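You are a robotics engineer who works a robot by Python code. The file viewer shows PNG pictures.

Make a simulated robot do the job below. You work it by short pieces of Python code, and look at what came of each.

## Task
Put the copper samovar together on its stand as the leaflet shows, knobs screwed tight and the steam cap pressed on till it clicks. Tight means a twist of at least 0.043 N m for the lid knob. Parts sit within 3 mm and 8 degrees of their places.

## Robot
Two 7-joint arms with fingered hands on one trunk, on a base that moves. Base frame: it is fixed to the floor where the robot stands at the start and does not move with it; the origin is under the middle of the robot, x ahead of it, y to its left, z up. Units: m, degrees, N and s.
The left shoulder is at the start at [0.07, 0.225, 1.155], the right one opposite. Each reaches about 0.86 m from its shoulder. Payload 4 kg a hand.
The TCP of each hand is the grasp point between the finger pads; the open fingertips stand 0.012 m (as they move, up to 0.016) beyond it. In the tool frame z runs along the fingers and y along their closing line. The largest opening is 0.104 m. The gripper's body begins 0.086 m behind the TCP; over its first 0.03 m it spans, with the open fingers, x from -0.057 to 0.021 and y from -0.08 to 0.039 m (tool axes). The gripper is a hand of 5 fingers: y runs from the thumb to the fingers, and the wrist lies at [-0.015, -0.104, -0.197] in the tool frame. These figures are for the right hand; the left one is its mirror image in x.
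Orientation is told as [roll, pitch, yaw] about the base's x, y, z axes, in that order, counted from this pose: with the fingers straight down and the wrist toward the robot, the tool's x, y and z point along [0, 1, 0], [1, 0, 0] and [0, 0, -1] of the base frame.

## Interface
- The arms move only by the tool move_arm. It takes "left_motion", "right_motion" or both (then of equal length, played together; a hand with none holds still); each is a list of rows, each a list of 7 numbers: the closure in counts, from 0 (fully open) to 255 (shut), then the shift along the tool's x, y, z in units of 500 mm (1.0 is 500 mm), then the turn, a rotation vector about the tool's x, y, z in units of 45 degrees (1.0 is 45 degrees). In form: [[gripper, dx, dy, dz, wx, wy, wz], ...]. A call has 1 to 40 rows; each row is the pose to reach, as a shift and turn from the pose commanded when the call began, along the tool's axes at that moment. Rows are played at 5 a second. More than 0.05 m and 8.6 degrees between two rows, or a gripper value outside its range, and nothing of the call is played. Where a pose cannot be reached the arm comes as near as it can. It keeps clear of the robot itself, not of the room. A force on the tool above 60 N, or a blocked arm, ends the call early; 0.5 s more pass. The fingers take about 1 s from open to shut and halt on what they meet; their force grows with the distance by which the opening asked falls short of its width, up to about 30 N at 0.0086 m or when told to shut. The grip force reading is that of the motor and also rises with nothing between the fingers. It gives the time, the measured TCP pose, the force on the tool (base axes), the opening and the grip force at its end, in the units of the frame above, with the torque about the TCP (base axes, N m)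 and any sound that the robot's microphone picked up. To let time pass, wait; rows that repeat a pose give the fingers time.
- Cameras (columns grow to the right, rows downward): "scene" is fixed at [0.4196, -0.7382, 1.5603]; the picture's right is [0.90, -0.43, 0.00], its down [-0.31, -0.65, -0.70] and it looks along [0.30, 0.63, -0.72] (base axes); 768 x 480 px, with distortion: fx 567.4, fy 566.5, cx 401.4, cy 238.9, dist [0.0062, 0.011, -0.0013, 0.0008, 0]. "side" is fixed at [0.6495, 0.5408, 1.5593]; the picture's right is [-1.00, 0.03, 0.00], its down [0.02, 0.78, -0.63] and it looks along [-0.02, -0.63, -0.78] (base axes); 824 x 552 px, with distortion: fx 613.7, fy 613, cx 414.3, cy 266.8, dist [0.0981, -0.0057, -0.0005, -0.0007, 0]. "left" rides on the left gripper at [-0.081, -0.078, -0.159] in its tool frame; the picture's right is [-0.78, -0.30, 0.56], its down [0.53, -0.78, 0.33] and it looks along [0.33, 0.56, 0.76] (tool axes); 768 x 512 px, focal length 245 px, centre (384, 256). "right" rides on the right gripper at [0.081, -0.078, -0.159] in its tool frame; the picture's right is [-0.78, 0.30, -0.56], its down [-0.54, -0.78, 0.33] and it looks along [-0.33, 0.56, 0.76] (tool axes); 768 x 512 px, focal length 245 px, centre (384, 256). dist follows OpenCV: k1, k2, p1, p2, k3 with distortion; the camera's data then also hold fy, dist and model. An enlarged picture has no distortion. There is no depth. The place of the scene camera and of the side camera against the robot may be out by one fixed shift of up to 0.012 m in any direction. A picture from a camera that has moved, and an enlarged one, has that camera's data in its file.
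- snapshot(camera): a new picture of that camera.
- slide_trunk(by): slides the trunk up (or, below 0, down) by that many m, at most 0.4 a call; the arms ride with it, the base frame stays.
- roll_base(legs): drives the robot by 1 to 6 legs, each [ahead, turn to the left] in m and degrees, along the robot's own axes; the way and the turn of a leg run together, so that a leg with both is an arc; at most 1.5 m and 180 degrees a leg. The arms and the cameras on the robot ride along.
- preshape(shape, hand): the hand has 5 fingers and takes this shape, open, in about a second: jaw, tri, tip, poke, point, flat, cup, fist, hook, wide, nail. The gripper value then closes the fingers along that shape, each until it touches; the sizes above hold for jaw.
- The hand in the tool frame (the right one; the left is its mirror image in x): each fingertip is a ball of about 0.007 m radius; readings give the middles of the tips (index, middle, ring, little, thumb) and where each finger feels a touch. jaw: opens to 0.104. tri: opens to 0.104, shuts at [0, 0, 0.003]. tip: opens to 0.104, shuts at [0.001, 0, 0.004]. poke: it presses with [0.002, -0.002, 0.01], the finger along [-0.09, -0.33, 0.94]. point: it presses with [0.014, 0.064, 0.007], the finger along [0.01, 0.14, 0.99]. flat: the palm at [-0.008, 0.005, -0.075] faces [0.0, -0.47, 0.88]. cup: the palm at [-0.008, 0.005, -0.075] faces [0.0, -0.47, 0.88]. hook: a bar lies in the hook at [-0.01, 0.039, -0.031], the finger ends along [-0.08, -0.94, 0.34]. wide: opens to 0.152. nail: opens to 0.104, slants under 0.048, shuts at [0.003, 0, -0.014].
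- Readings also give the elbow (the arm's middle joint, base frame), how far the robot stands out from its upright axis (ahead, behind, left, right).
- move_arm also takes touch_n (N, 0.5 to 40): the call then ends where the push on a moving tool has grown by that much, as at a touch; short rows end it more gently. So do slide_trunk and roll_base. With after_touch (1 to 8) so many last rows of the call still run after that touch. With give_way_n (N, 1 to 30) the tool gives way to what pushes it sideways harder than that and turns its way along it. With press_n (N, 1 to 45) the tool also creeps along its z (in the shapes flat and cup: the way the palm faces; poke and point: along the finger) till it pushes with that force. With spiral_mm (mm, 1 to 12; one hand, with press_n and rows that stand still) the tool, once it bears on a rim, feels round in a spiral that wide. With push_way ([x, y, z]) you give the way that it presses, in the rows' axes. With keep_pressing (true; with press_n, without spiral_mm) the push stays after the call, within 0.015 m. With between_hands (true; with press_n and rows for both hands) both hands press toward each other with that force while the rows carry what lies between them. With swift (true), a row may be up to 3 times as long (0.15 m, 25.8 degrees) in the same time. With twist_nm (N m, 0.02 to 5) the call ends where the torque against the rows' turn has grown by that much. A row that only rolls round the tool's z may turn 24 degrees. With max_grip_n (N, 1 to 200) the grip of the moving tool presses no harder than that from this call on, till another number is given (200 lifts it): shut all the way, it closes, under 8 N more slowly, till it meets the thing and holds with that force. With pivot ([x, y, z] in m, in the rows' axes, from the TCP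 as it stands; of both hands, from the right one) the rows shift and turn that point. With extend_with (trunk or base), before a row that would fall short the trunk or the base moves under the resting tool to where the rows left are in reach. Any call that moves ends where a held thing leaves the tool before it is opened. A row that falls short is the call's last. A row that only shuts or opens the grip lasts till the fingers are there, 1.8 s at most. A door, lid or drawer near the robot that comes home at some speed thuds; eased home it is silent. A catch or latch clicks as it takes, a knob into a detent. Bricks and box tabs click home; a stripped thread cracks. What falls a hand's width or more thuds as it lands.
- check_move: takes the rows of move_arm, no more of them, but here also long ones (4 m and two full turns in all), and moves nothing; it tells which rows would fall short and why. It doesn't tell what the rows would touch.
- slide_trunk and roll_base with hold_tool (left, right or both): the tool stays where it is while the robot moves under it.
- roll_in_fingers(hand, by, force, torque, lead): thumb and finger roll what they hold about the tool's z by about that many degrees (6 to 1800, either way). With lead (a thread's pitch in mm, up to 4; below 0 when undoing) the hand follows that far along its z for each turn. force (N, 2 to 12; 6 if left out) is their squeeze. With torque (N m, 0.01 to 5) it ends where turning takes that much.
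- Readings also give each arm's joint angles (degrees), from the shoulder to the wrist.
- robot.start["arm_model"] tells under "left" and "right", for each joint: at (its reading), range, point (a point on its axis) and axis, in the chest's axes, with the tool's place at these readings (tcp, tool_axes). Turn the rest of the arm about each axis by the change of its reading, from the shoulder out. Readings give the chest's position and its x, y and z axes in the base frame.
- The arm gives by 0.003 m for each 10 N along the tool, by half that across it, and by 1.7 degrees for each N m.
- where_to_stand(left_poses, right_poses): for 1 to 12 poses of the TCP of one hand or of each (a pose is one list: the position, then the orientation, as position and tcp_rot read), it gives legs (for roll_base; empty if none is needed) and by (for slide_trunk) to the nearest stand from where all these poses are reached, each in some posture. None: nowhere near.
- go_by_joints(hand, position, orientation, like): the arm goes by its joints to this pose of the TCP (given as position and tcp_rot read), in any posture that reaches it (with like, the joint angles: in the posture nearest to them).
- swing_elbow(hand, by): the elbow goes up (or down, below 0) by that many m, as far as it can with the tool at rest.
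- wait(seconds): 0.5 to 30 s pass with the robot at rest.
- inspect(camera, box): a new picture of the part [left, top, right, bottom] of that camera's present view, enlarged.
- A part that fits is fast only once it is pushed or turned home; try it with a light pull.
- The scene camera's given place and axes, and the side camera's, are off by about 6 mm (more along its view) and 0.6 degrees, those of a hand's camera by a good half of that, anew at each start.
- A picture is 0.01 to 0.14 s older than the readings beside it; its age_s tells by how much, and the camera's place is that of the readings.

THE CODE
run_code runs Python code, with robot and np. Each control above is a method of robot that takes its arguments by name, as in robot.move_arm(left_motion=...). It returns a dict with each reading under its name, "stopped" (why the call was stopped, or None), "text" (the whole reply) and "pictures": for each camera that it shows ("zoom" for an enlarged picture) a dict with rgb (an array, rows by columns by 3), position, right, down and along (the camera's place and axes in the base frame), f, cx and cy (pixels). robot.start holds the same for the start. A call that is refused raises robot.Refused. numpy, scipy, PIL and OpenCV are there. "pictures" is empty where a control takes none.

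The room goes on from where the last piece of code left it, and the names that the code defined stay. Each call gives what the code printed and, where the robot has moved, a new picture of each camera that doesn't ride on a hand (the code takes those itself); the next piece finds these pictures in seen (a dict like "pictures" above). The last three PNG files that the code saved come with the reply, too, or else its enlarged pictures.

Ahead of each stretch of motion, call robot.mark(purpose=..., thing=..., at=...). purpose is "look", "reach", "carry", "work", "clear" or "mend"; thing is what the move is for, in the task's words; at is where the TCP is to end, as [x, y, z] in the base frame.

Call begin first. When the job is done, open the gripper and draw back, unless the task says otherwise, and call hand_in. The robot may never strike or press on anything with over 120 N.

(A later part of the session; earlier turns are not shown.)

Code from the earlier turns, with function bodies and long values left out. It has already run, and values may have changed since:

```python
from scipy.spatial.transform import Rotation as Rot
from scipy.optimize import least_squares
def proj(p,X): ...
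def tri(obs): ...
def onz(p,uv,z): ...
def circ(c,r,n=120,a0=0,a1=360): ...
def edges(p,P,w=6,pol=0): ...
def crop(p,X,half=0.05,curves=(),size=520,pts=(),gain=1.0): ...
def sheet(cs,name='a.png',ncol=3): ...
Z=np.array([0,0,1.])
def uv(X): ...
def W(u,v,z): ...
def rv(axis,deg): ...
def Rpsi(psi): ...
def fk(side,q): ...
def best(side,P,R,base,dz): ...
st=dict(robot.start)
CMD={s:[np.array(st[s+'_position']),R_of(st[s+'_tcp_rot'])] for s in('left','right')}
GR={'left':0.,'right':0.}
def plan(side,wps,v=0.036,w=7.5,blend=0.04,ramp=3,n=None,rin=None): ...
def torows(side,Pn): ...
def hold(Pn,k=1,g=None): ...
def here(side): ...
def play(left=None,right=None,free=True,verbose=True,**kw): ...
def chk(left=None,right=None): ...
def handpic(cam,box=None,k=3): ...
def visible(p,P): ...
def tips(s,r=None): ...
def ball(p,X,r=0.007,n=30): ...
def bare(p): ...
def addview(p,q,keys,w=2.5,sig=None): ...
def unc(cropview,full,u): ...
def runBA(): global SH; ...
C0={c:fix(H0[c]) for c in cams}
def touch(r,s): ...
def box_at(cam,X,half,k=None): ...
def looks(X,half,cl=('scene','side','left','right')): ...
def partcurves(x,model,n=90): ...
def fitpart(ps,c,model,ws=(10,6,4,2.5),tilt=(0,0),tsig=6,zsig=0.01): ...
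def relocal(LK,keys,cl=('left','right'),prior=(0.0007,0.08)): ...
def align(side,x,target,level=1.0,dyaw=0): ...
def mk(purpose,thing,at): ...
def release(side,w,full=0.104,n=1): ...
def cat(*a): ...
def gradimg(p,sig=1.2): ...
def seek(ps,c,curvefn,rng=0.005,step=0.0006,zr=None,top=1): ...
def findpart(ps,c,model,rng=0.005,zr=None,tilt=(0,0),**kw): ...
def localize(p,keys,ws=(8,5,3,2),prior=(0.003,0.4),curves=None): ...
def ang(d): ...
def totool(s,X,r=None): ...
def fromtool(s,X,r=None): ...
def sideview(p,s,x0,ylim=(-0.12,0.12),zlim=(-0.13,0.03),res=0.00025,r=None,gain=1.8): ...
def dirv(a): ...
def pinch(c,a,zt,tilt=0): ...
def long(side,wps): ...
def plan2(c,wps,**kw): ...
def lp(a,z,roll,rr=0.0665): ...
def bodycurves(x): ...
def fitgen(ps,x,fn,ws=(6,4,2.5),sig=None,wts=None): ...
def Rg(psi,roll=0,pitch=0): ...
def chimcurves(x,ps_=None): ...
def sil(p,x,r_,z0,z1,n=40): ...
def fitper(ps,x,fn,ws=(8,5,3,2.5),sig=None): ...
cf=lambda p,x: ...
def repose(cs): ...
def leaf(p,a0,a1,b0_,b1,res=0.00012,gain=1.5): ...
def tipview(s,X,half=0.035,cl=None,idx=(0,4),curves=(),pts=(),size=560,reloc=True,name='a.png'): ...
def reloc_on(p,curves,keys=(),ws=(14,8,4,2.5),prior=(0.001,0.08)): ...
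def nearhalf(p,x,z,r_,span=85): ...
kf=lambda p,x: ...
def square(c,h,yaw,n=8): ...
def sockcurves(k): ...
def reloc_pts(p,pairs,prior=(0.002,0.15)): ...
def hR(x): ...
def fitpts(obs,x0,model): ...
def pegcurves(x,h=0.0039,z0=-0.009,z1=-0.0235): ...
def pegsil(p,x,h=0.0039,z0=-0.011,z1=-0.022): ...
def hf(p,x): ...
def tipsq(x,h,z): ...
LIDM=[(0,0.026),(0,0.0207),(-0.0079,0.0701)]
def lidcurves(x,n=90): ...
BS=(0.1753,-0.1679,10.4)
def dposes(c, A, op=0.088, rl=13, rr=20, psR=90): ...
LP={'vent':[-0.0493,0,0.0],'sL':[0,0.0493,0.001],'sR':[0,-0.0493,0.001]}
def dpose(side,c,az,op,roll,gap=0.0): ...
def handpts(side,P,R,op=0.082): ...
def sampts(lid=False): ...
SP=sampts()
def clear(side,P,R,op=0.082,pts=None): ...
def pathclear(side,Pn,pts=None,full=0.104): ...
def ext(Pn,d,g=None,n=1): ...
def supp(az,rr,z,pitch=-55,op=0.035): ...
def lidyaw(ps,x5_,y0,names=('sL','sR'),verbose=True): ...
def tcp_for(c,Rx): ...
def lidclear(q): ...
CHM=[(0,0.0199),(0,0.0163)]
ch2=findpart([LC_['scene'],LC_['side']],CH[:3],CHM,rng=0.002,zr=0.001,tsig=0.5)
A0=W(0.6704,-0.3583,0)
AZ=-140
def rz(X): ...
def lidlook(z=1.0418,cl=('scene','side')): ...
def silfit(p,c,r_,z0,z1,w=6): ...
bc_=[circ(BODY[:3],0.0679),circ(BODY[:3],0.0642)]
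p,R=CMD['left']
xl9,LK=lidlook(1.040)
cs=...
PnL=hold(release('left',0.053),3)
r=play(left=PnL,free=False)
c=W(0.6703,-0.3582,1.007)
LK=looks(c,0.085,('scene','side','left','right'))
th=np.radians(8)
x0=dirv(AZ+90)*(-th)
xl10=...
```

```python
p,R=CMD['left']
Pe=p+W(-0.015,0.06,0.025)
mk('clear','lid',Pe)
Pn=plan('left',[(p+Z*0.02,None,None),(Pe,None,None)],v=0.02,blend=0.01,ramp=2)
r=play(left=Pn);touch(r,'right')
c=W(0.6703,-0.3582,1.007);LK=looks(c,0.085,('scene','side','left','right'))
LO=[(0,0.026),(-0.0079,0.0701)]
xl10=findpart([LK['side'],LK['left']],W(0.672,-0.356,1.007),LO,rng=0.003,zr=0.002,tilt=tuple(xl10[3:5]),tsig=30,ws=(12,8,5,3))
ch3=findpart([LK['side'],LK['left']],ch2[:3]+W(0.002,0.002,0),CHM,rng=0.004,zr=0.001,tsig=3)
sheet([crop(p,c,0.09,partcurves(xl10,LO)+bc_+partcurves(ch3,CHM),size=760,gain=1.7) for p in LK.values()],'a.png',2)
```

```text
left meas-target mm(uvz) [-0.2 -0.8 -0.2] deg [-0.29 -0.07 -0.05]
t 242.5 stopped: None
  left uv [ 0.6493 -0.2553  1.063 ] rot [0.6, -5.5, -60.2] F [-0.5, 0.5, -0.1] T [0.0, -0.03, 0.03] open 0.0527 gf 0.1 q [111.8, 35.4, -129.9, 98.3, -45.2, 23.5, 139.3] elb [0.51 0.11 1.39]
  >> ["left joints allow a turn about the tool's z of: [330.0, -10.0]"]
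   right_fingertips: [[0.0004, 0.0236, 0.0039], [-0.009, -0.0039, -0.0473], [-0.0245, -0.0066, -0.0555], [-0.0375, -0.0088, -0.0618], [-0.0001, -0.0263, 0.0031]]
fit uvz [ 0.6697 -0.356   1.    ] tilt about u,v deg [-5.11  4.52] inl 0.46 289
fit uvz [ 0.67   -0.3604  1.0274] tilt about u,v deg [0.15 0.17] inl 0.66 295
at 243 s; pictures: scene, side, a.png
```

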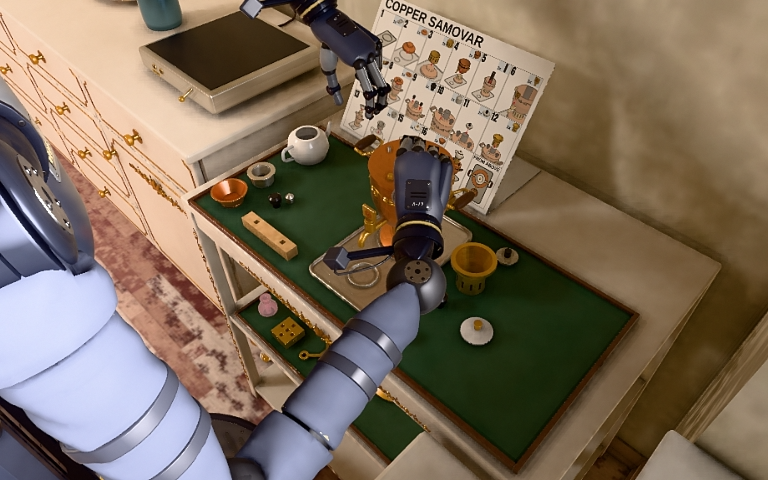

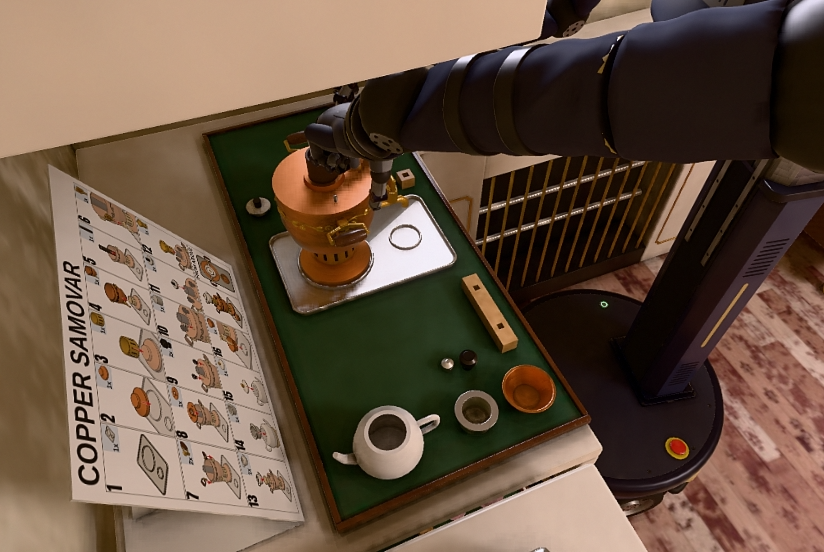

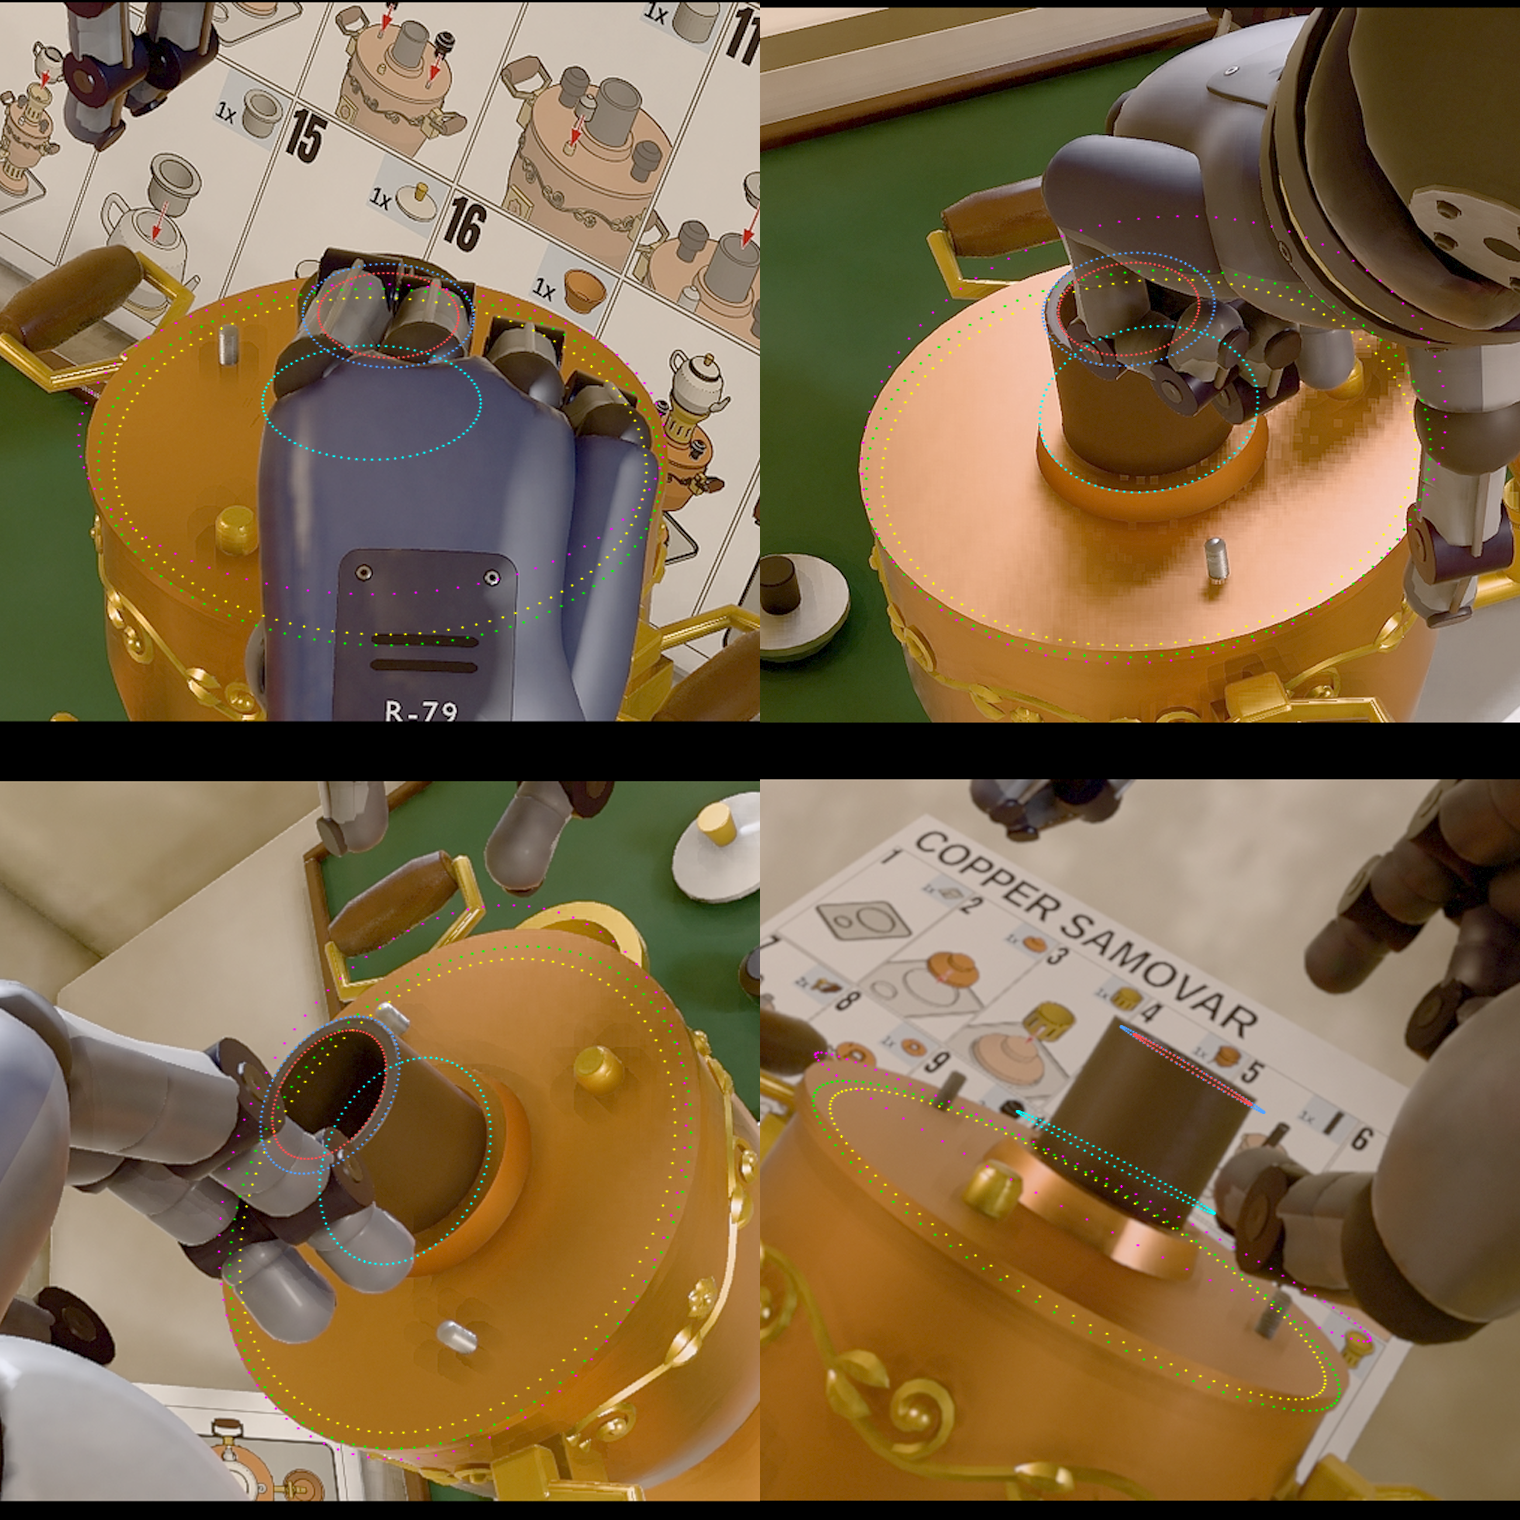

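```python
c=W(0.6704,-0.3583,0.9955)
LID=findpart([LK['scene'],LK['side']],c,LO,rng=0.002,zr=0.002,tsig=10)
yw=lidyaw([LK['scene'],LK['side']],LID,0)
x=np.r_[LID[:5],np.radians(yw)]
pts=[x[:3]+hR(x)@np.array(v_) for v_ in LP.values()]
sheet([crop(p,c,0.085,partcurves(LID,LIDM)+partcurves(ch2,CHM),size=760,gain=1.7,pts=pts) for p in LK.values()],'a.png',2)
```

```text
fit uvz [ 0.6695 -0.3583  0.9953] tilt about u,v deg [0.05 0.02] inl 0.74 278
yaw [3.18] n 2 res mm [ 1.4 -0.5  2.2  2.2]
at 243 s; pictures: a.png
```

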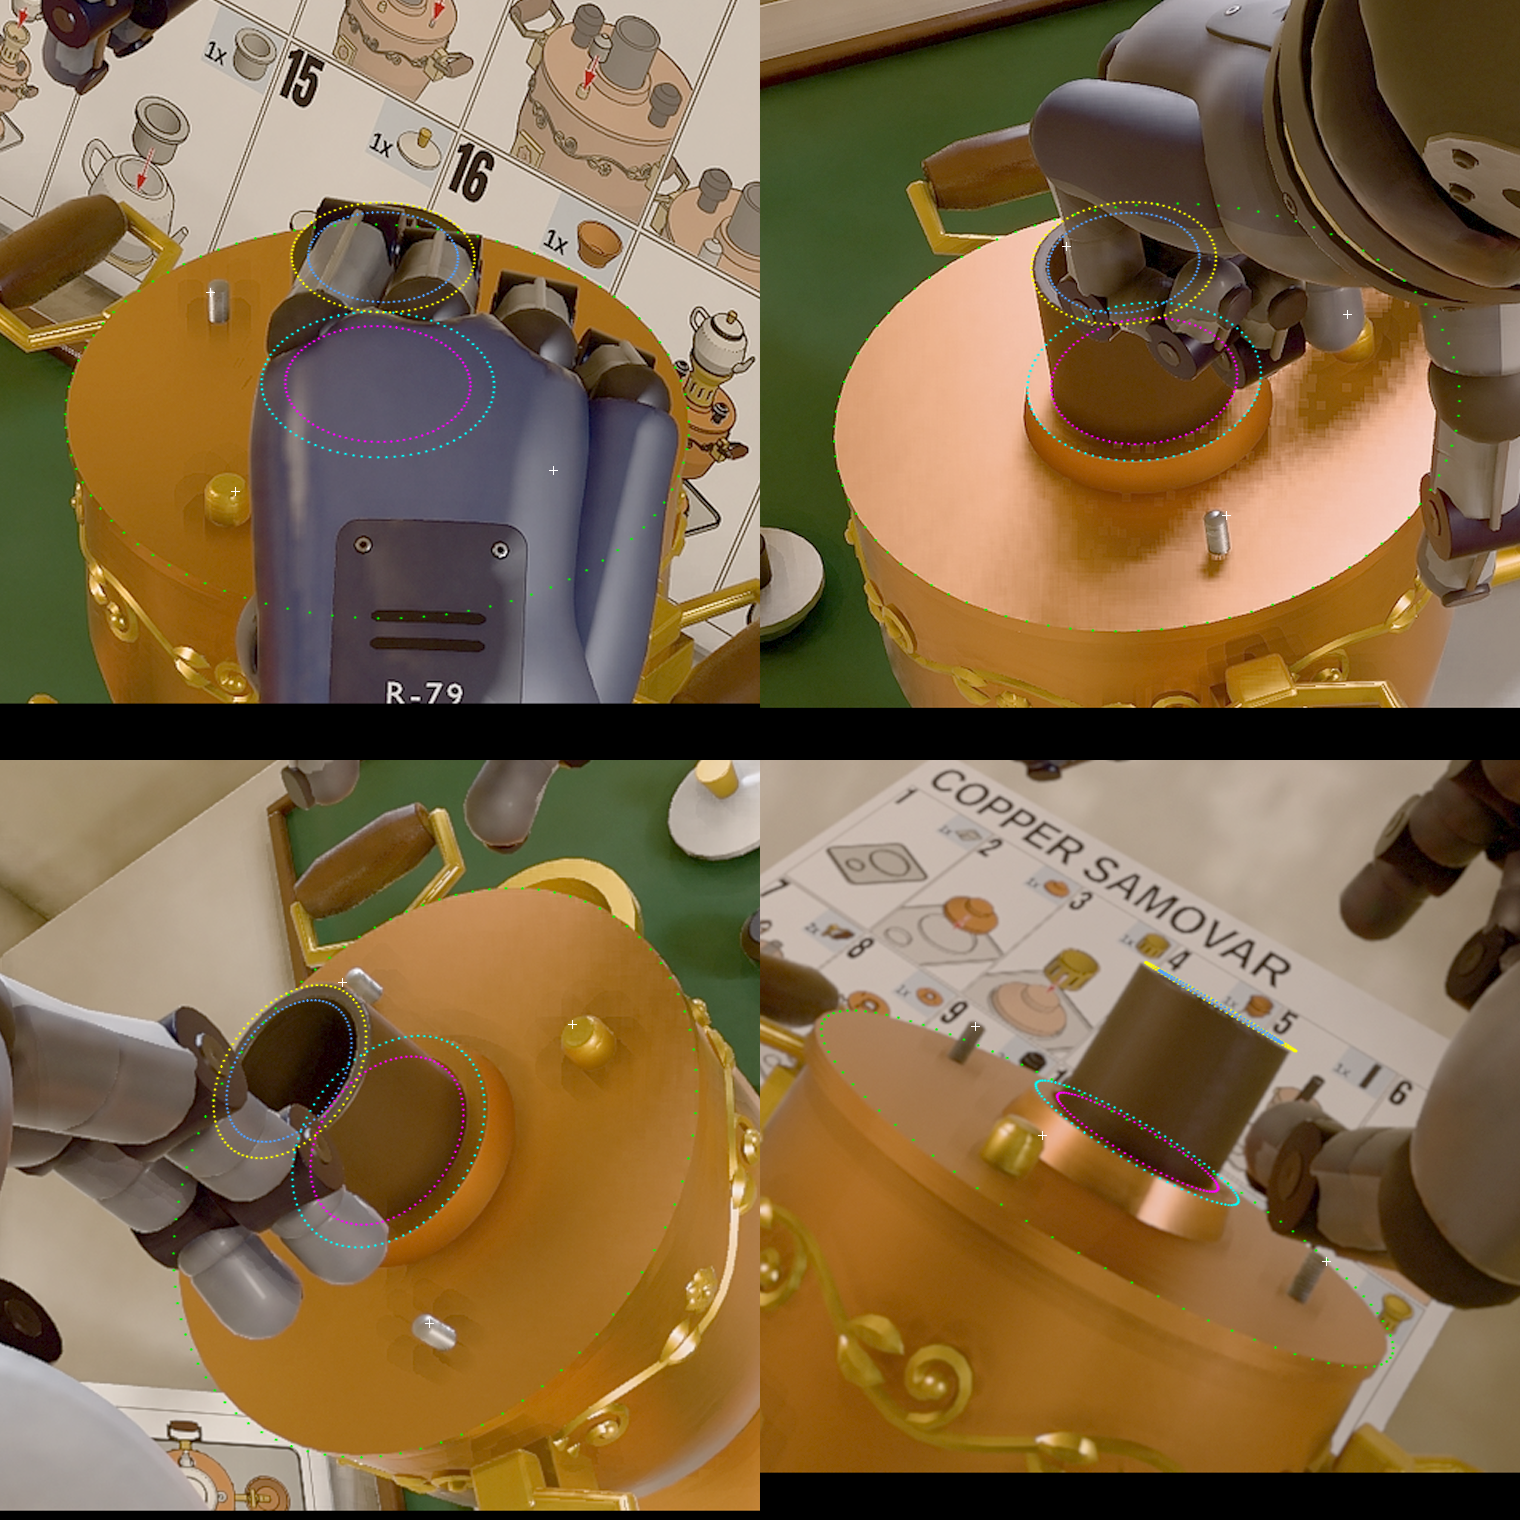

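```python
k1=W(0.563,-0.104,0.822);k2=W(0.594,-0.495,0.822);cp0=W(0.590,-0.113,0.817)
KA={c:box_at(c,(k1+cp0)/2,0.03) for c in('scene','side')}
KB={c:box_at(c,k2,0.03) for c in('scene','side','left','right')}
print(type(C0), C0.keys() if hasattr(C0,'keys') else len(C0))
cs=[crop(p,(k1+cp0)/2,0.032,size=520,gain=2.2,pts=[k1+Z*0.012,k1-Z*0.013,cp0+Z*0.007,cp0-Z*0.008]) for p in KA.values()]+[crop(p,k2,0.025,size=520,gain=2.2,pts=[k2+Z*0.012,k2-Z*0.013]) for p in KB.values()]
sheet(cs,'a.png',3)
```

```text
<class 'dict'> dict_keys(['scene', 'side', 'left', 'right'])
at 243 s; pictures: a.png
```

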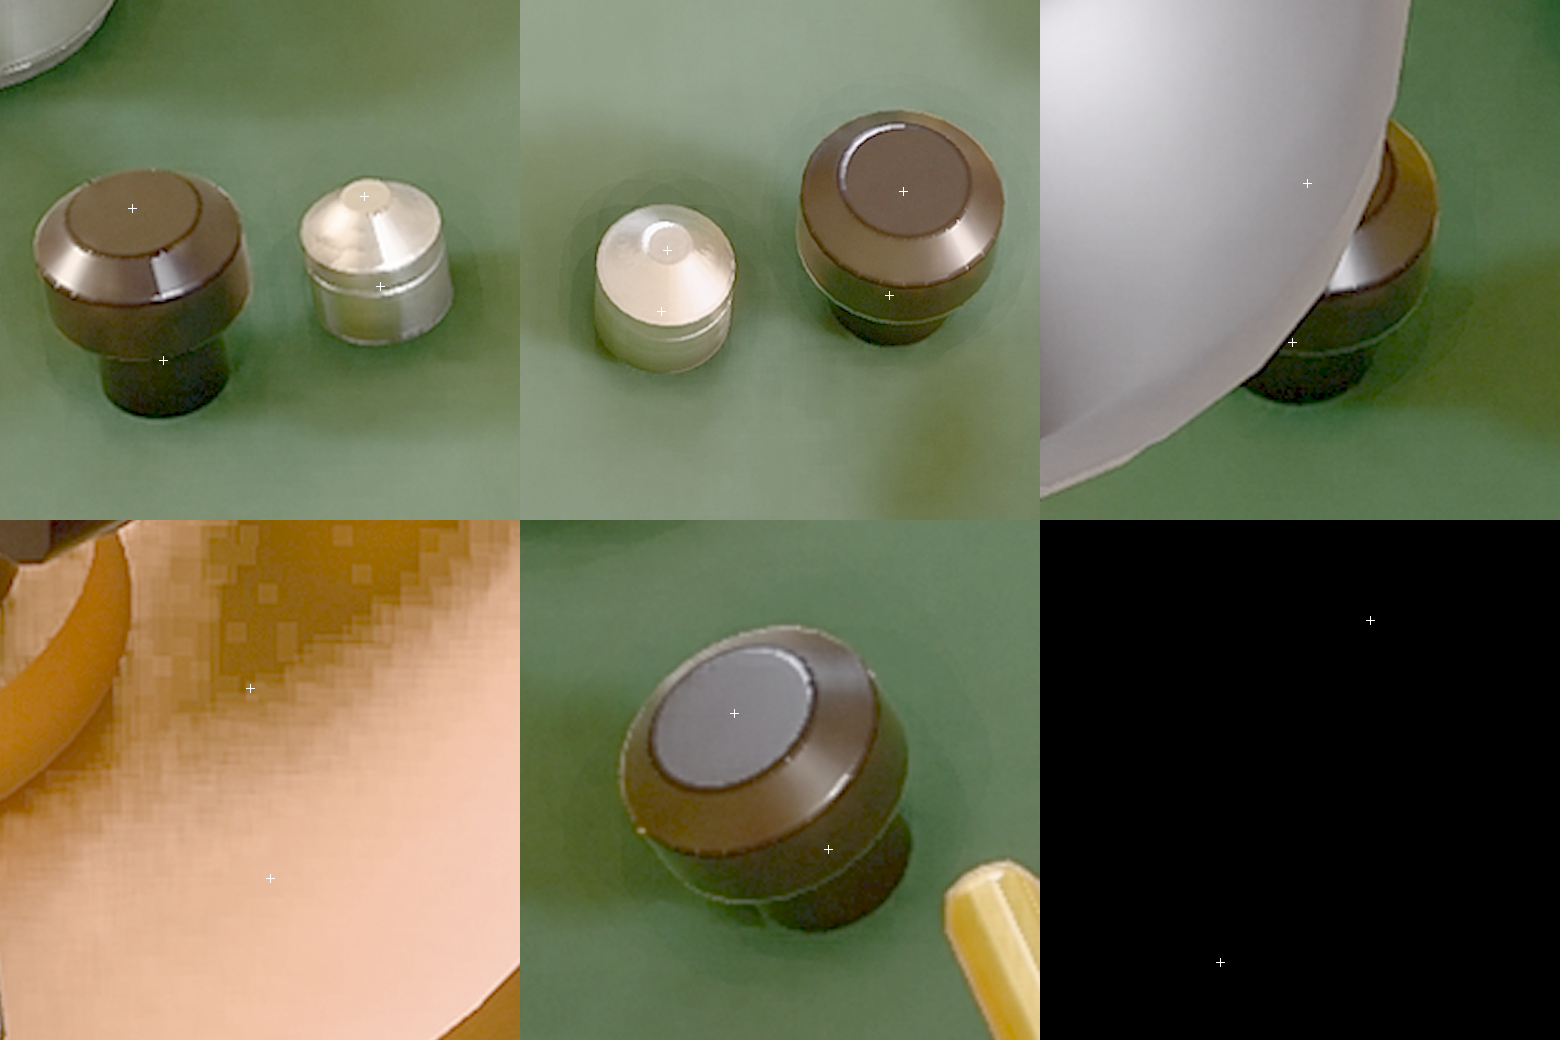

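```python
ps=[KA['scene'],KA['side']]
def ax_fit(ps,c,model,free,ws=(7,4,2.5)):
    # model rows (z,r,a0,a1 relative to camera azimuth); fits xy and chosen z,r
    M=np.array(model,float);x=np.r_[c[:2],M[:,0],M[:,1]];x0=x.copy();n=len(M)
    def cur(p,x):
        a=np.degrees(np.arctan2(p['position'][1]-x[1],p['position'][0]-x[0]))
        return [circ([x[0],x[1],x[2+i]],x[2+n+i],60,a+M[i,2],a+M[i,3]) for i in range(n)]
    for w in ws:
        E=[[edges(p,P,w) for P in cur(p,x)] for p in ps]
        f=lambda x:np.r_[np.concatenate([(((proj(p,P)-e)*n_).sum(1))[ok] for p,Ep in zip(ps,E) for P,(e,n_,ok) in zip(cur(p,x),Ep)]),(x[2:]-x0[2:])/np.array(free)]
        x=least_squares(f,x,loss='cauchy',f_scale=0.8,x_scale=0.001).x
    print('xy',uv([x[0],x[1],0]).round(4),'z',(x[2:2+n]).round(4),'r',x[2+n:].round(4),'inl',(np.abs(f(x))<1.2).mean().round(2))
    return x,cur
xk,curk=ax_fit(ps,W(0.5628,-0.1048,0),[(0.8345,0.008,0,360),(0.830,0.0127,0,360),(0.821,0.0127,-70,70),(0.809,0.008,-70,70)],[0.002,0.002,0.002,0.00001]+[0.002]*4)
xc,curc=ax_fit(ps,W(0.590,-0.1128,0),[(0.8245,0.003,0,360),(0.820,0.0088,0,360),(0.809,0.0088,-80,80)],[0.002,0.002,0.00001]+[0.002]*3)
sheet([crop(p,(k1+cp0)/2,0.03,curk(p,xk)+curc(p,xc),size=760,gain=2.2) for p in ps],'a.png',2)
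```

```text
xy [ 0.5624 -0.1051  0.    ] z [0.8343 0.8307 0.8215 0.809 ] r [0.0082 0.0122 0.0124 0.0085] inl 0.83
xy [ 0.5897 -0.1136  0.    ] z [0.8246 0.8195 0.809 ] r [0.003  0.0085 0.0093] inl 0.84
at 243 s; pictures: a.png
```

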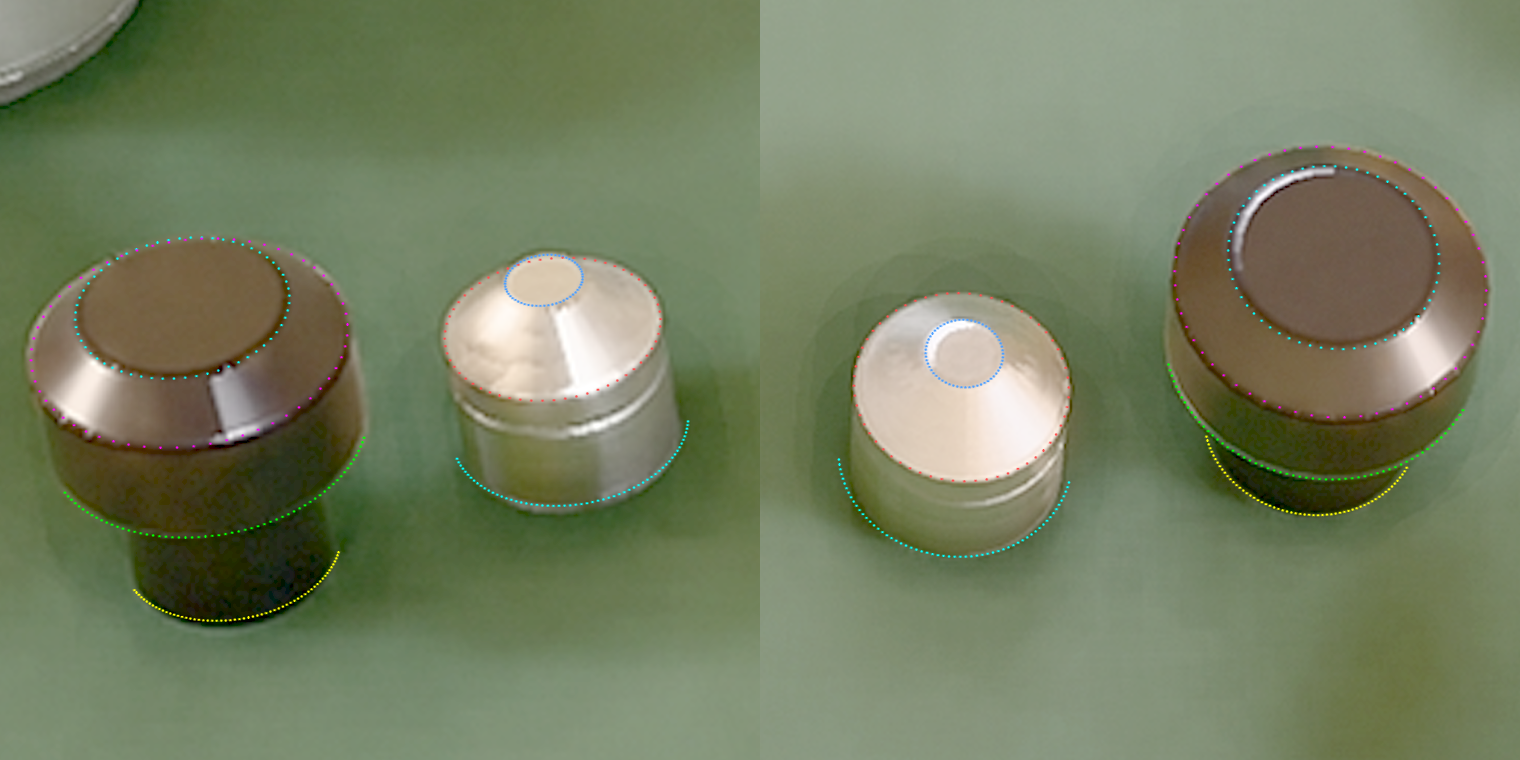

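```python
Xc=fromtool('left',np.array([0.025,0.015,-0.055]))
HL=looks(Xc,0.06,('scene','side','right','left'))
T=tips('left')
HC=[crop(p,Xc,0.06,[np.vstack([ball(p,t) for t in T])],size=760,gain=2.0) for p in HL.values()]
sheet(HC,'a.png',2)
```

```text
at 243 s; pictures: a.png
```

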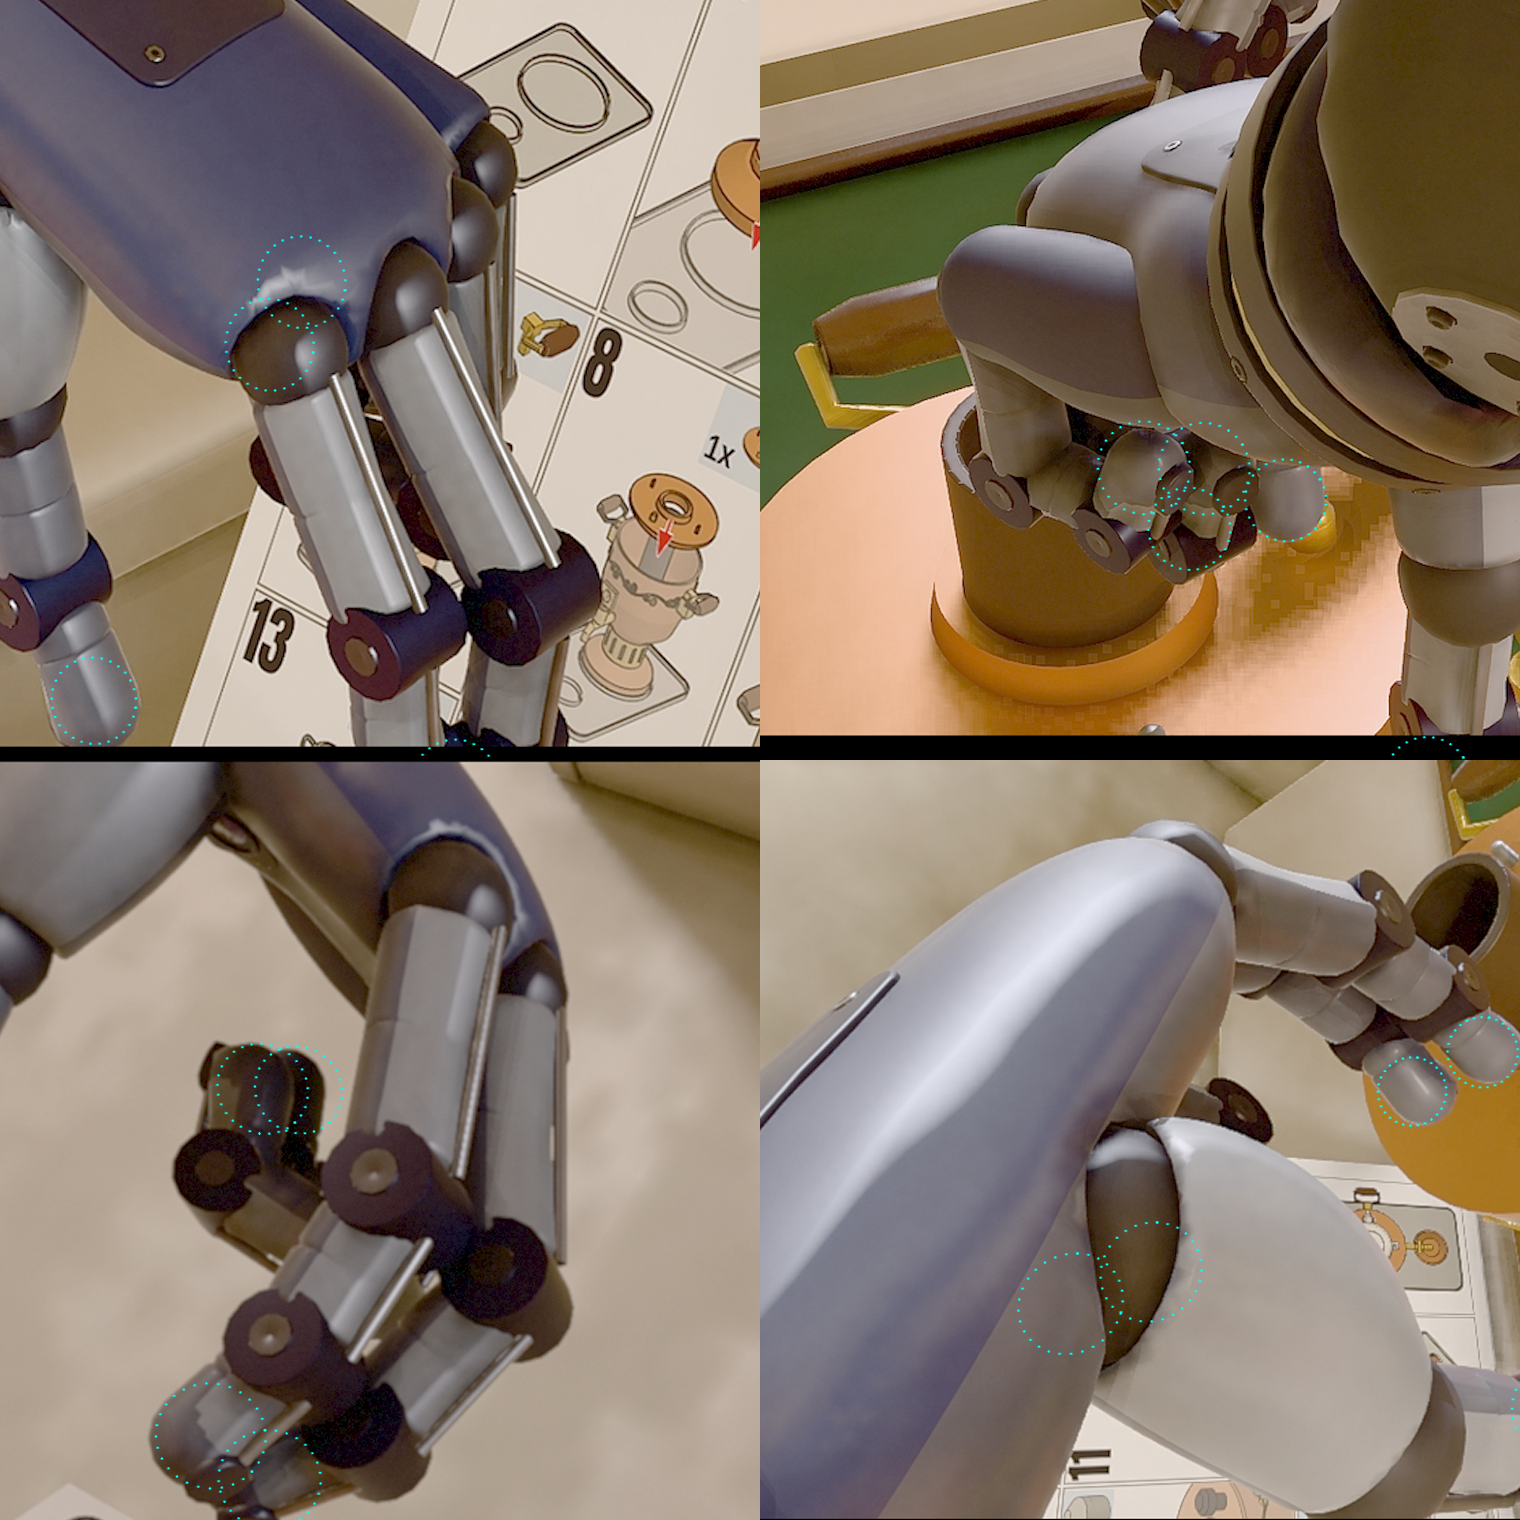

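```python
sc_,sd_,rt_,lf_=HC
def onplane_tool(p,u,xv):
    a=onz(p,u,1.0);o=p['position'];o_t=totool('left',o);a_t=totool('left',np.array(a).ravel()[:3]);t=(xv-o_t[0])/(a_t[0]-o_t[0]);return o_t+t*(a_t-o_t)
def tr_(o):
    X=tri(o);X=X[0] if isinstance(X,tuple) else X;return (totool('left',np.array(X).ravel()[:3])*1000).round(1)
print('idx PIP',tr_([(sc_,(365,660)),(rt_,(372,412)),(lf_,(628,147))]))
print('idx DIP',tr_([(rt_,(268,577)),(lf_,(706,215))]))
print('ring DIP',tr_([(rt_,(212,408)),(lf_,(483,345))]))
for xv in(0.046,0.05,0.054):
    print(xv,'little PIP',(onplane_tool(sd_,(242,492),xv)*1000).round(1),'DIP',(onplane_tool(sd_,(339,543),xv)*1000).round(1))
print('idx MCP',tr_([(sc_,(288,352)),(rt_,(452,140))]))
print(st['left_fingertips'])
```

```text
idx PIP [-19.5  41.6 -35. ]
idx DIP [-18.2  38.5 -10. ]
ring DIP [  8.1   9.2 -41.1]
0.046 little PIP [ 46.   25.  -30.9] DIP [ 46.  -12.3 -53.9]
0.05 little PIP [ 50.   15.  -41.9] DIP [ 50.  -21.5 -64.4]
0.054 little PIP [ 54.    5.1 -53. ] DIP [ 54.  -30.7 -74.9]
idx MCP [-11.2  27.5 -79. ]
[[-0.0089, 0.0323, 0.004], [0.009, 0.0338, 0.0037], [0.0254, -0.0075, -0.0559], [0.0359, -0.0082, -0.0617], [0.0009, -0.0356, 0.0027]]
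at 243 s; pictures: none, as the robot has not moved
```

```python
def handpts(side,P,R,op=0.082,shape='tip'):
    m=1 if side=='right' else -1;h=(op+0.0163)/2;S=[]
    def seg(a,b,r0,r1=None,n=6):
        r1=r0 if r1 is None else r1
        for t in np.linspace(0,1,n): S.append(np.r_[np.array(a)*(1-t)+np.array(b)*t,r0*(1-t)+r1*t])
    xi=0.009 if shape!='tip' else 0.0
    pip=0.0165+0.75*h
    seg((xi,h,0.003),(xi+0.002,pip,-0.035),0.008,0.011);seg((xi+0.002,pip,-0.035),(0.011,0.0275,-0.079),0.011,0.010)
    seg((0,-h,0.003),(0,-h*0.75-0.014,-0.045),0.008,0.012);seg((0,-h*0.75-0.014,-0.045),(0,-0.05,-0.105),0.013,0.022)
    for k,(x,zp,zd) in enumerate([(-0.009,-0.033,-0.033),(-0.027,-0.035,-0.041),(-0.042,-0.039,-0.046)]):
        if (k==0 and shape!='tip') or shape=='jaw':
            xt=[-0.010,-0.028,-0.043][k];zt=[0.004,0,-0.015][k]
            seg((xt,h,zt),(x,pip,-0.035+min(zt,0)),0.008,0.011);seg((x,pip,-0.035+min(zt,0)),(x*1.1,0.0275,-0.079),0.011,0.010)
        else:
            seg((x,0.019,zp),(x*1.1,0.025,-0.079),0.0105);seg((x,0.019,zp),(x*0.92,-0.002,zd),0.0105,0.009)
    for x in(0.003,-0.018,-0.039): seg((x,0.018,-0.09),(x*0.5-0.008,-0.06,-0.145),0.018,0.026)
    seg((-0.015,-0.062,-0.148),(-0.015,-0.104,-0.197),0.036,0.042)
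    seg((0.02,-0.078,-0.17),(0.081,-0.078,-0.159),0.012);S.append([0.081,-0.078,-0.159,0.028])
    S=np.array(S);S[:,0]*=m
    return P+S[:,:3]@R.T,S[:,3]
def clear(side,P,R,op=0.082,pts=None,shape='tip'):
    X,rr=handpts(side,P,R,op,shape);pts=SP if pts is None else pts
    D=np.linalg.norm(X[:,None]-pts[None],axis=2)-rr[:,None];i,j=np.unravel_index(D.argmin(),D.shape)
    return round(float(D.min())*1000,1),int(i),uv(pts[j]).round(3).tolist()
def pathclear(side,Pn,pts=None,full=0.104,shape='tip'):
    return [clear(side,q[:3],CMD[side][1]@Rot.from_rotvec(q[3:6]).as_matrix(),max(full*(1-q[6]/255),0.02),pts,shape)[0] for q in Pn]
def lathe(c,prof,n=48): return np.vstack([circ(np.r_[c[:2],z],r_,n) for z,r_ in prof])
CRP=lathe(W(0.666,-0.5035,0),[(0.8717,0.038),(0.866,0.038),(0.86,0.034),(0.853,0.03),(0.84,0.029),(0.825,0.029)])
SP=np.vstack([sampts(),lathe(A0,[(0.9875,0.07),(0.9875,0.055),(0.9875,0.04),(0.9955,0.026)])])
KNM=[(0,0.0082),(-0.0036,0.0123),(-0.0128,0.0124,0,0)][:2]
K2=findpart([KB['left'],C0['scene']],W(0.594,-0.495,0.8343),KNM,rng=0.002,zr=0.0005,tsig=0.5,zsig=0.0003)
K1=np.r_[xk[:2],0.8343,0,0]
Pk2=np.r_[K2[:2],0.830]
for ps_ in range(20,140,10):
    R=Rpsi(ps_);print(ps_,'crown',clear('right',Pk2,R,0.034,CRP),'sam',clear('right',Pk2,R,0.034),'ik',round(best('right',Pk2,R,BS,0.147)[0]))
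for ps_ in range(-70,-20,10):
    R=Rpsi(ps_);print(ps_,'crown',clear('right',Pk2,R,0.034,CRP),'sam',clear('right',Pk2,R,0.034),'ik',round(best('right',Pk2,R,BS,0.147)[0]))
```

```text
fit uvz [ 0.5949 -0.4944  0.8347] tilt about u,v deg [1.65 1.72] inl 0.79 360
20 crown (-4.0, 37, [0.629, -0.514, 0.872]) sam (44.1, 60, [0.645, -0.465, 0.968]) ik 52
30 crown (-7.3, 37, [0.628, -0.509, 0.872]) sam (44.3, 60, [0.645, -0.465, 0.968]) ik 55
40 crown (-8.5, 36, [0.628, -0.504, 0.866]) sam (44.2, 66, [0.645, -0.465, 0.968]) ik 59
50 crown (-8.3, 36, [0.628, -0.499, 0.866]) sam (42.1, 66, [0.645, -0.465, 0.968]) ik 63
60 crown (-7.4, 37, [0.631, -0.489, 0.872]) sam (40.6, 72, [0.645, -0.465, 0.968]) ik 64
70 crown (-5.0, 36, [0.631, -0.489, 0.866]) sam (36.3, 73, [0.645, -0.465, 0.968]) ik 61
80 crown (-5.2, 48, [0.636, -0.481, 0.872]) sam (31.7, 73, [0.645, -0.465, 0.968]) ik 56
90 crown (-8.3, 55, [0.636, -0.481, 0.872]) sam (27.8, 73, [0.645, -0.465, 0.968]) ik 52
100 crown (-6.7, 57, [0.636, -0.481, 0.872]) sam (24.9, 73, [0.645, -0.465, 0.968]) ik 46
110 crown (-4.2, 59, [0.633, -0.485, 0.872]) sam (20.3, 74, [0.645, -0.465, 0.968]) ik 41
120 crown (-0.5, 59, [0.636, -0.481, 0.872]) sam (16.1, 74, [0.645, -0.465, 0.968]) ik 37
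130 crown (2.0, 18, [0.629, -0.514, 0.872]) sam (10.7, 75, [0.645, -0.473, 0.977]) ik 31
-70 crown (11.3, 7, [0.631, -0.519, 0.872]) sam (-24.0, 90, [0.646, -0.39, 0.988]) ik 31
-60 crown (5.7, 7, [0.631, -0.519, 0.872]) sam (-24.8, 90, [0.623, -0.386, 0.988]) ik 32
-50 crown (0.1, 7, [0.629, -0.514, 0.872]) sam (-24.2, 90, [0.606, -0.386, 0.988]) ik 36
-40 crown (-4.5, 5, [0.629, -0.514, 0.866]) sam (-11.3, 90, [0.603, -0.377, 0.988]) ik 39
-30 crown (-8.4, 5, [0.628, -0.509, 0.866]) sam (5.1, 90, [0.57, -0.371, 0.959]) ik 46
at 243 s; pictures: none, as the robot has not moved
```

```python
LID6=np.r_[LID[:5],np.radians(0.5)]
SL=LID6[:3]+hR(LID6)@np.array(LP['sL']);SR=LID6[:3]+hR(LID6)@np.array(LP['sR']);print(uv(SL).round(4),uv(SR).round(4))
Pk1=np.r_[K1[:2],0.8297]
def longchk(side,wps):
    p0,R0_=CMD[side];rows=[]
    for P,R in wps: rows.append([GR[side]]+list(R0_.T@(P-p0)/0.5)+list(np.degrees(Rot.from_matrix(R0_.T@R).as_rotvec())/45))
    r=robot.check_move(**{side+'_motion':[[float(a) for a in q] for q in rows]});print(r['text'].split('left fingertips')[0].split('right fingertips')[0])
for ps2 in(-10,-25):
    longchk('left',[(Pk1+Z*0.08,Rpsi(-75)),(Pk1,Rpsi(-75)),(Pk1+W(0.02,-0.03,0.17),Rpsi(-45)),(SL+Z*0.045,Rpsi(ps2)),(SL+Z*0.012,Rpsi(ps2))])
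    print(ps2,best('left',SL+Z*0.02,Rpsi(ps2),BS,0.147)[:2])
for ps_ in(80,90,100,110):
    for ro in(-10,-15,-20,-25):
        R=Rg(ps_,ro,0);P=np.r_[K2[:2],0.8265]-R[:,2]*0.0035
        print(ps_,ro,clear('right',P,R,0.034,CRP)[0],clear('right',P,R,0.034)[0],round(best('right',P,R,BS,0.147)[0]),end=' | ')
    print()
```

```text
[ 0.6691 -0.309   0.9963] [ 0.6699 -0.4076  0.9963]
left hand would fall short: row 4, 5 (row 4: joint 5, 7 at its end (1 is at the shoulder); short by 0.147 m and 26.0 degrees; another posture of the arm reaches the last pose; with extend_with the robot looks for a place from which the rows are in reach)

-10 (np.float64(40.801281953297035), array([  85.6885,   21.7959, -100.168 ,   97.9486,   46.5501,  -74.1987,   87.4639]))
left hand would fall short: row 4, 5 (row 4: joint 5, 7 at its end (1 is at the shoulder); short by 0.125 m and 13.0 degrees; another posture of the arm reaches the last pose; with extend_with the robot looks for a place from which the rows are in reach)

-25 (np.float64(45.00131744607239), array([ 78.241 ,  26.4298, -90.6581,  98.9987,  44.9099, -68.6813,  67.0838]))
80 -10 -5.2 33.6 64 | 80 -15 -0.9 36.6 64 | 80 -20 4.0 41.5 61 | 80 -25 8.9 47.6 58 | 
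90 -10 -1.3 32.9 59 | 90 -15 3.2 37.9 61 | 90 -20 8.0 43.5 65 | 90 -25 12.6 50.2 63 | 
100 -10 2.0 31.8 53 | 100 -15 6.4 38.3 57 | 100 -20 11.0 45.7 58 | 100 -25 15.6 52.8 61 | 
110 -10 4.1 31.3 47 | 110 -15 8.6 38.3 51 | 110 -20 12.7 46.4 53 | 110 -25 17.0 55.3 51 |
at 243 s; pictures: scene, side
```

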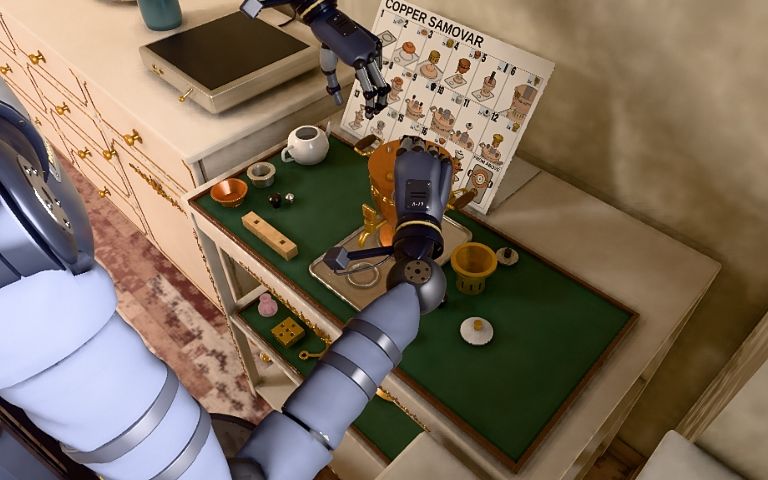

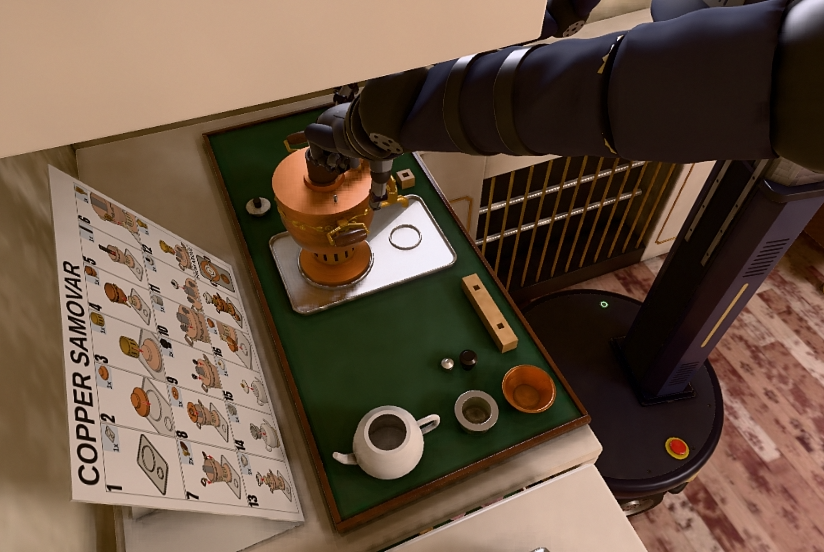

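```python
p,R=CMD['left']
for ps1 in(30,40):
    longchk('left',[(W(0.60,-0.16,1.0),Rpsi(-60)),(Pk1+Z*0.08,Rpsi(-20)),(Pk1+Z*0.05,Rpsi(ps1)),(Pk1,Rpsi(ps1)),(Pk1+W(0.02,-0.03,0.17),Rpsi(15)),(SL+Z*0.045,Rpsi(-5)),(SL+Z*0.012,Rpsi(-5))])
longchk('left',[(W(0.66,-0.17,0.95),Rpsi(-85)),(W(0.64,-0.16,0.88),Rpsi(-60)),(W(0.60,-0.13,0.88),Rpsi(-10)),(Pk1+Z*0.05,Rpsi(30)),(Pk1,Rpsi(30)),(Pk1+W(0.02,-0.03,0.17),Rpsi(15)),(SL+Z*0.045,Rpsi(-5)),(SL+Z*0.012,Rpsi(-5))])
q0=np.array(st['left_joint angles']);Rb=rv(Z,BS[2]);cb=np.array([BS[0],BS[1],1.155+0.147])
for ps1 in(-75,-60):
    Pt=Pk1+Z*0.10
    m,q1,e=best('left',Pt,Rpsi(ps1),BS,0.147);print(ps1,m,q1.round(0),uv(e).round(2))
    for t in np.linspace(0,1,9):
        pp,RR,pts,ax=fk('left',q0+(q1-q0)*t);P=cb+Rb@pp;Rr=Rb@RR
        print(uv(P).round(3),'tilt',round(np.degrees(np.arccos(-Rr[2,2]))),'psi',round(ang(Rr[:,1])),clear('left',P,Rr,0.053,shape='tri')[0])
```

```text
left hand would fall short: row 2, 3, 4, 5, 6, 7 (row 2: joint 5, 7 at its end (1 is at the shoulder); short by 0.022 m and 8.0 degrees; another posture of the arm reaches the last pose; with extend_with the robot looks for a place from which the rows are in reach)

left hand would fall short: row 2, 3, 4, 5, 6, 7 (row 2: joint 5, 7 at its end (1 is at the shoulder); short by 0.022 m and 8.0 degrees; another posture of the arm reaches the last pose; with extend_with the robot looks for a place from which the rows are in reach)

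left hand would fall short: row 3, 4, 5, 6, 7, 8 (row 3: joint 5, 7 at its end (1 is at the shoulder); short by 0.019 m and 20.0 degrees; another posture of the arm reaches the last pose; with extend_with the robot looks for a place from which the rows are in reach)

-75 29.351596989904905 [ 59.  67. -86. 115.  81. -37. -21.] [0.4  0.25 1.23]
[ 0.65  -0.253  1.066] tilt 5 psi -82 55.5
[ 0.641 -0.283  1.072] tilt 18 psi -83 47.8
[ 0.65  -0.292  1.077] tilt 27 psi -79 54.3
[ 0.666 -0.281  1.071] tilt 32 psi -74 53.2
[ 0.679 -0.253  1.05 ] tilt 30 psi -68 43.2
[ 0.677 -0.215  1.017] tilt 25 psi -64 34.0
[ 0.656 -0.173  0.98 ] tilt 17 psi -63 28.2
[ 0.616 -0.136  0.948] tilt 8 psi -67 61.6
code143:12: RuntimeWarning: invalid value encountered in arccos
  print(uv(P).round(3),'tilt',round(np.degrees(np.arccos(-Rr[2,2]))),'psi',round(ang(Rr[:,1])),clear('left',P,Rr,0.053,shape='tri')[0])
Traceback (most recent call last):
  File "code143", line 12, in <module>
    print(uv(P).round(3),'tilt',round(np.degrees(np.arccos(-Rr[2,2]))),'psi',round(ang(Rr[:,1])),clear('left',P,Rr,0.053,shape='tri')[0])
                                ~~~~~^^^^^^^^^^^^^^^^^^^^^^^^^^^^^^^^^
ValueError: cannot convert float NaN to integer
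at 243 s; pictures: scene, side
```

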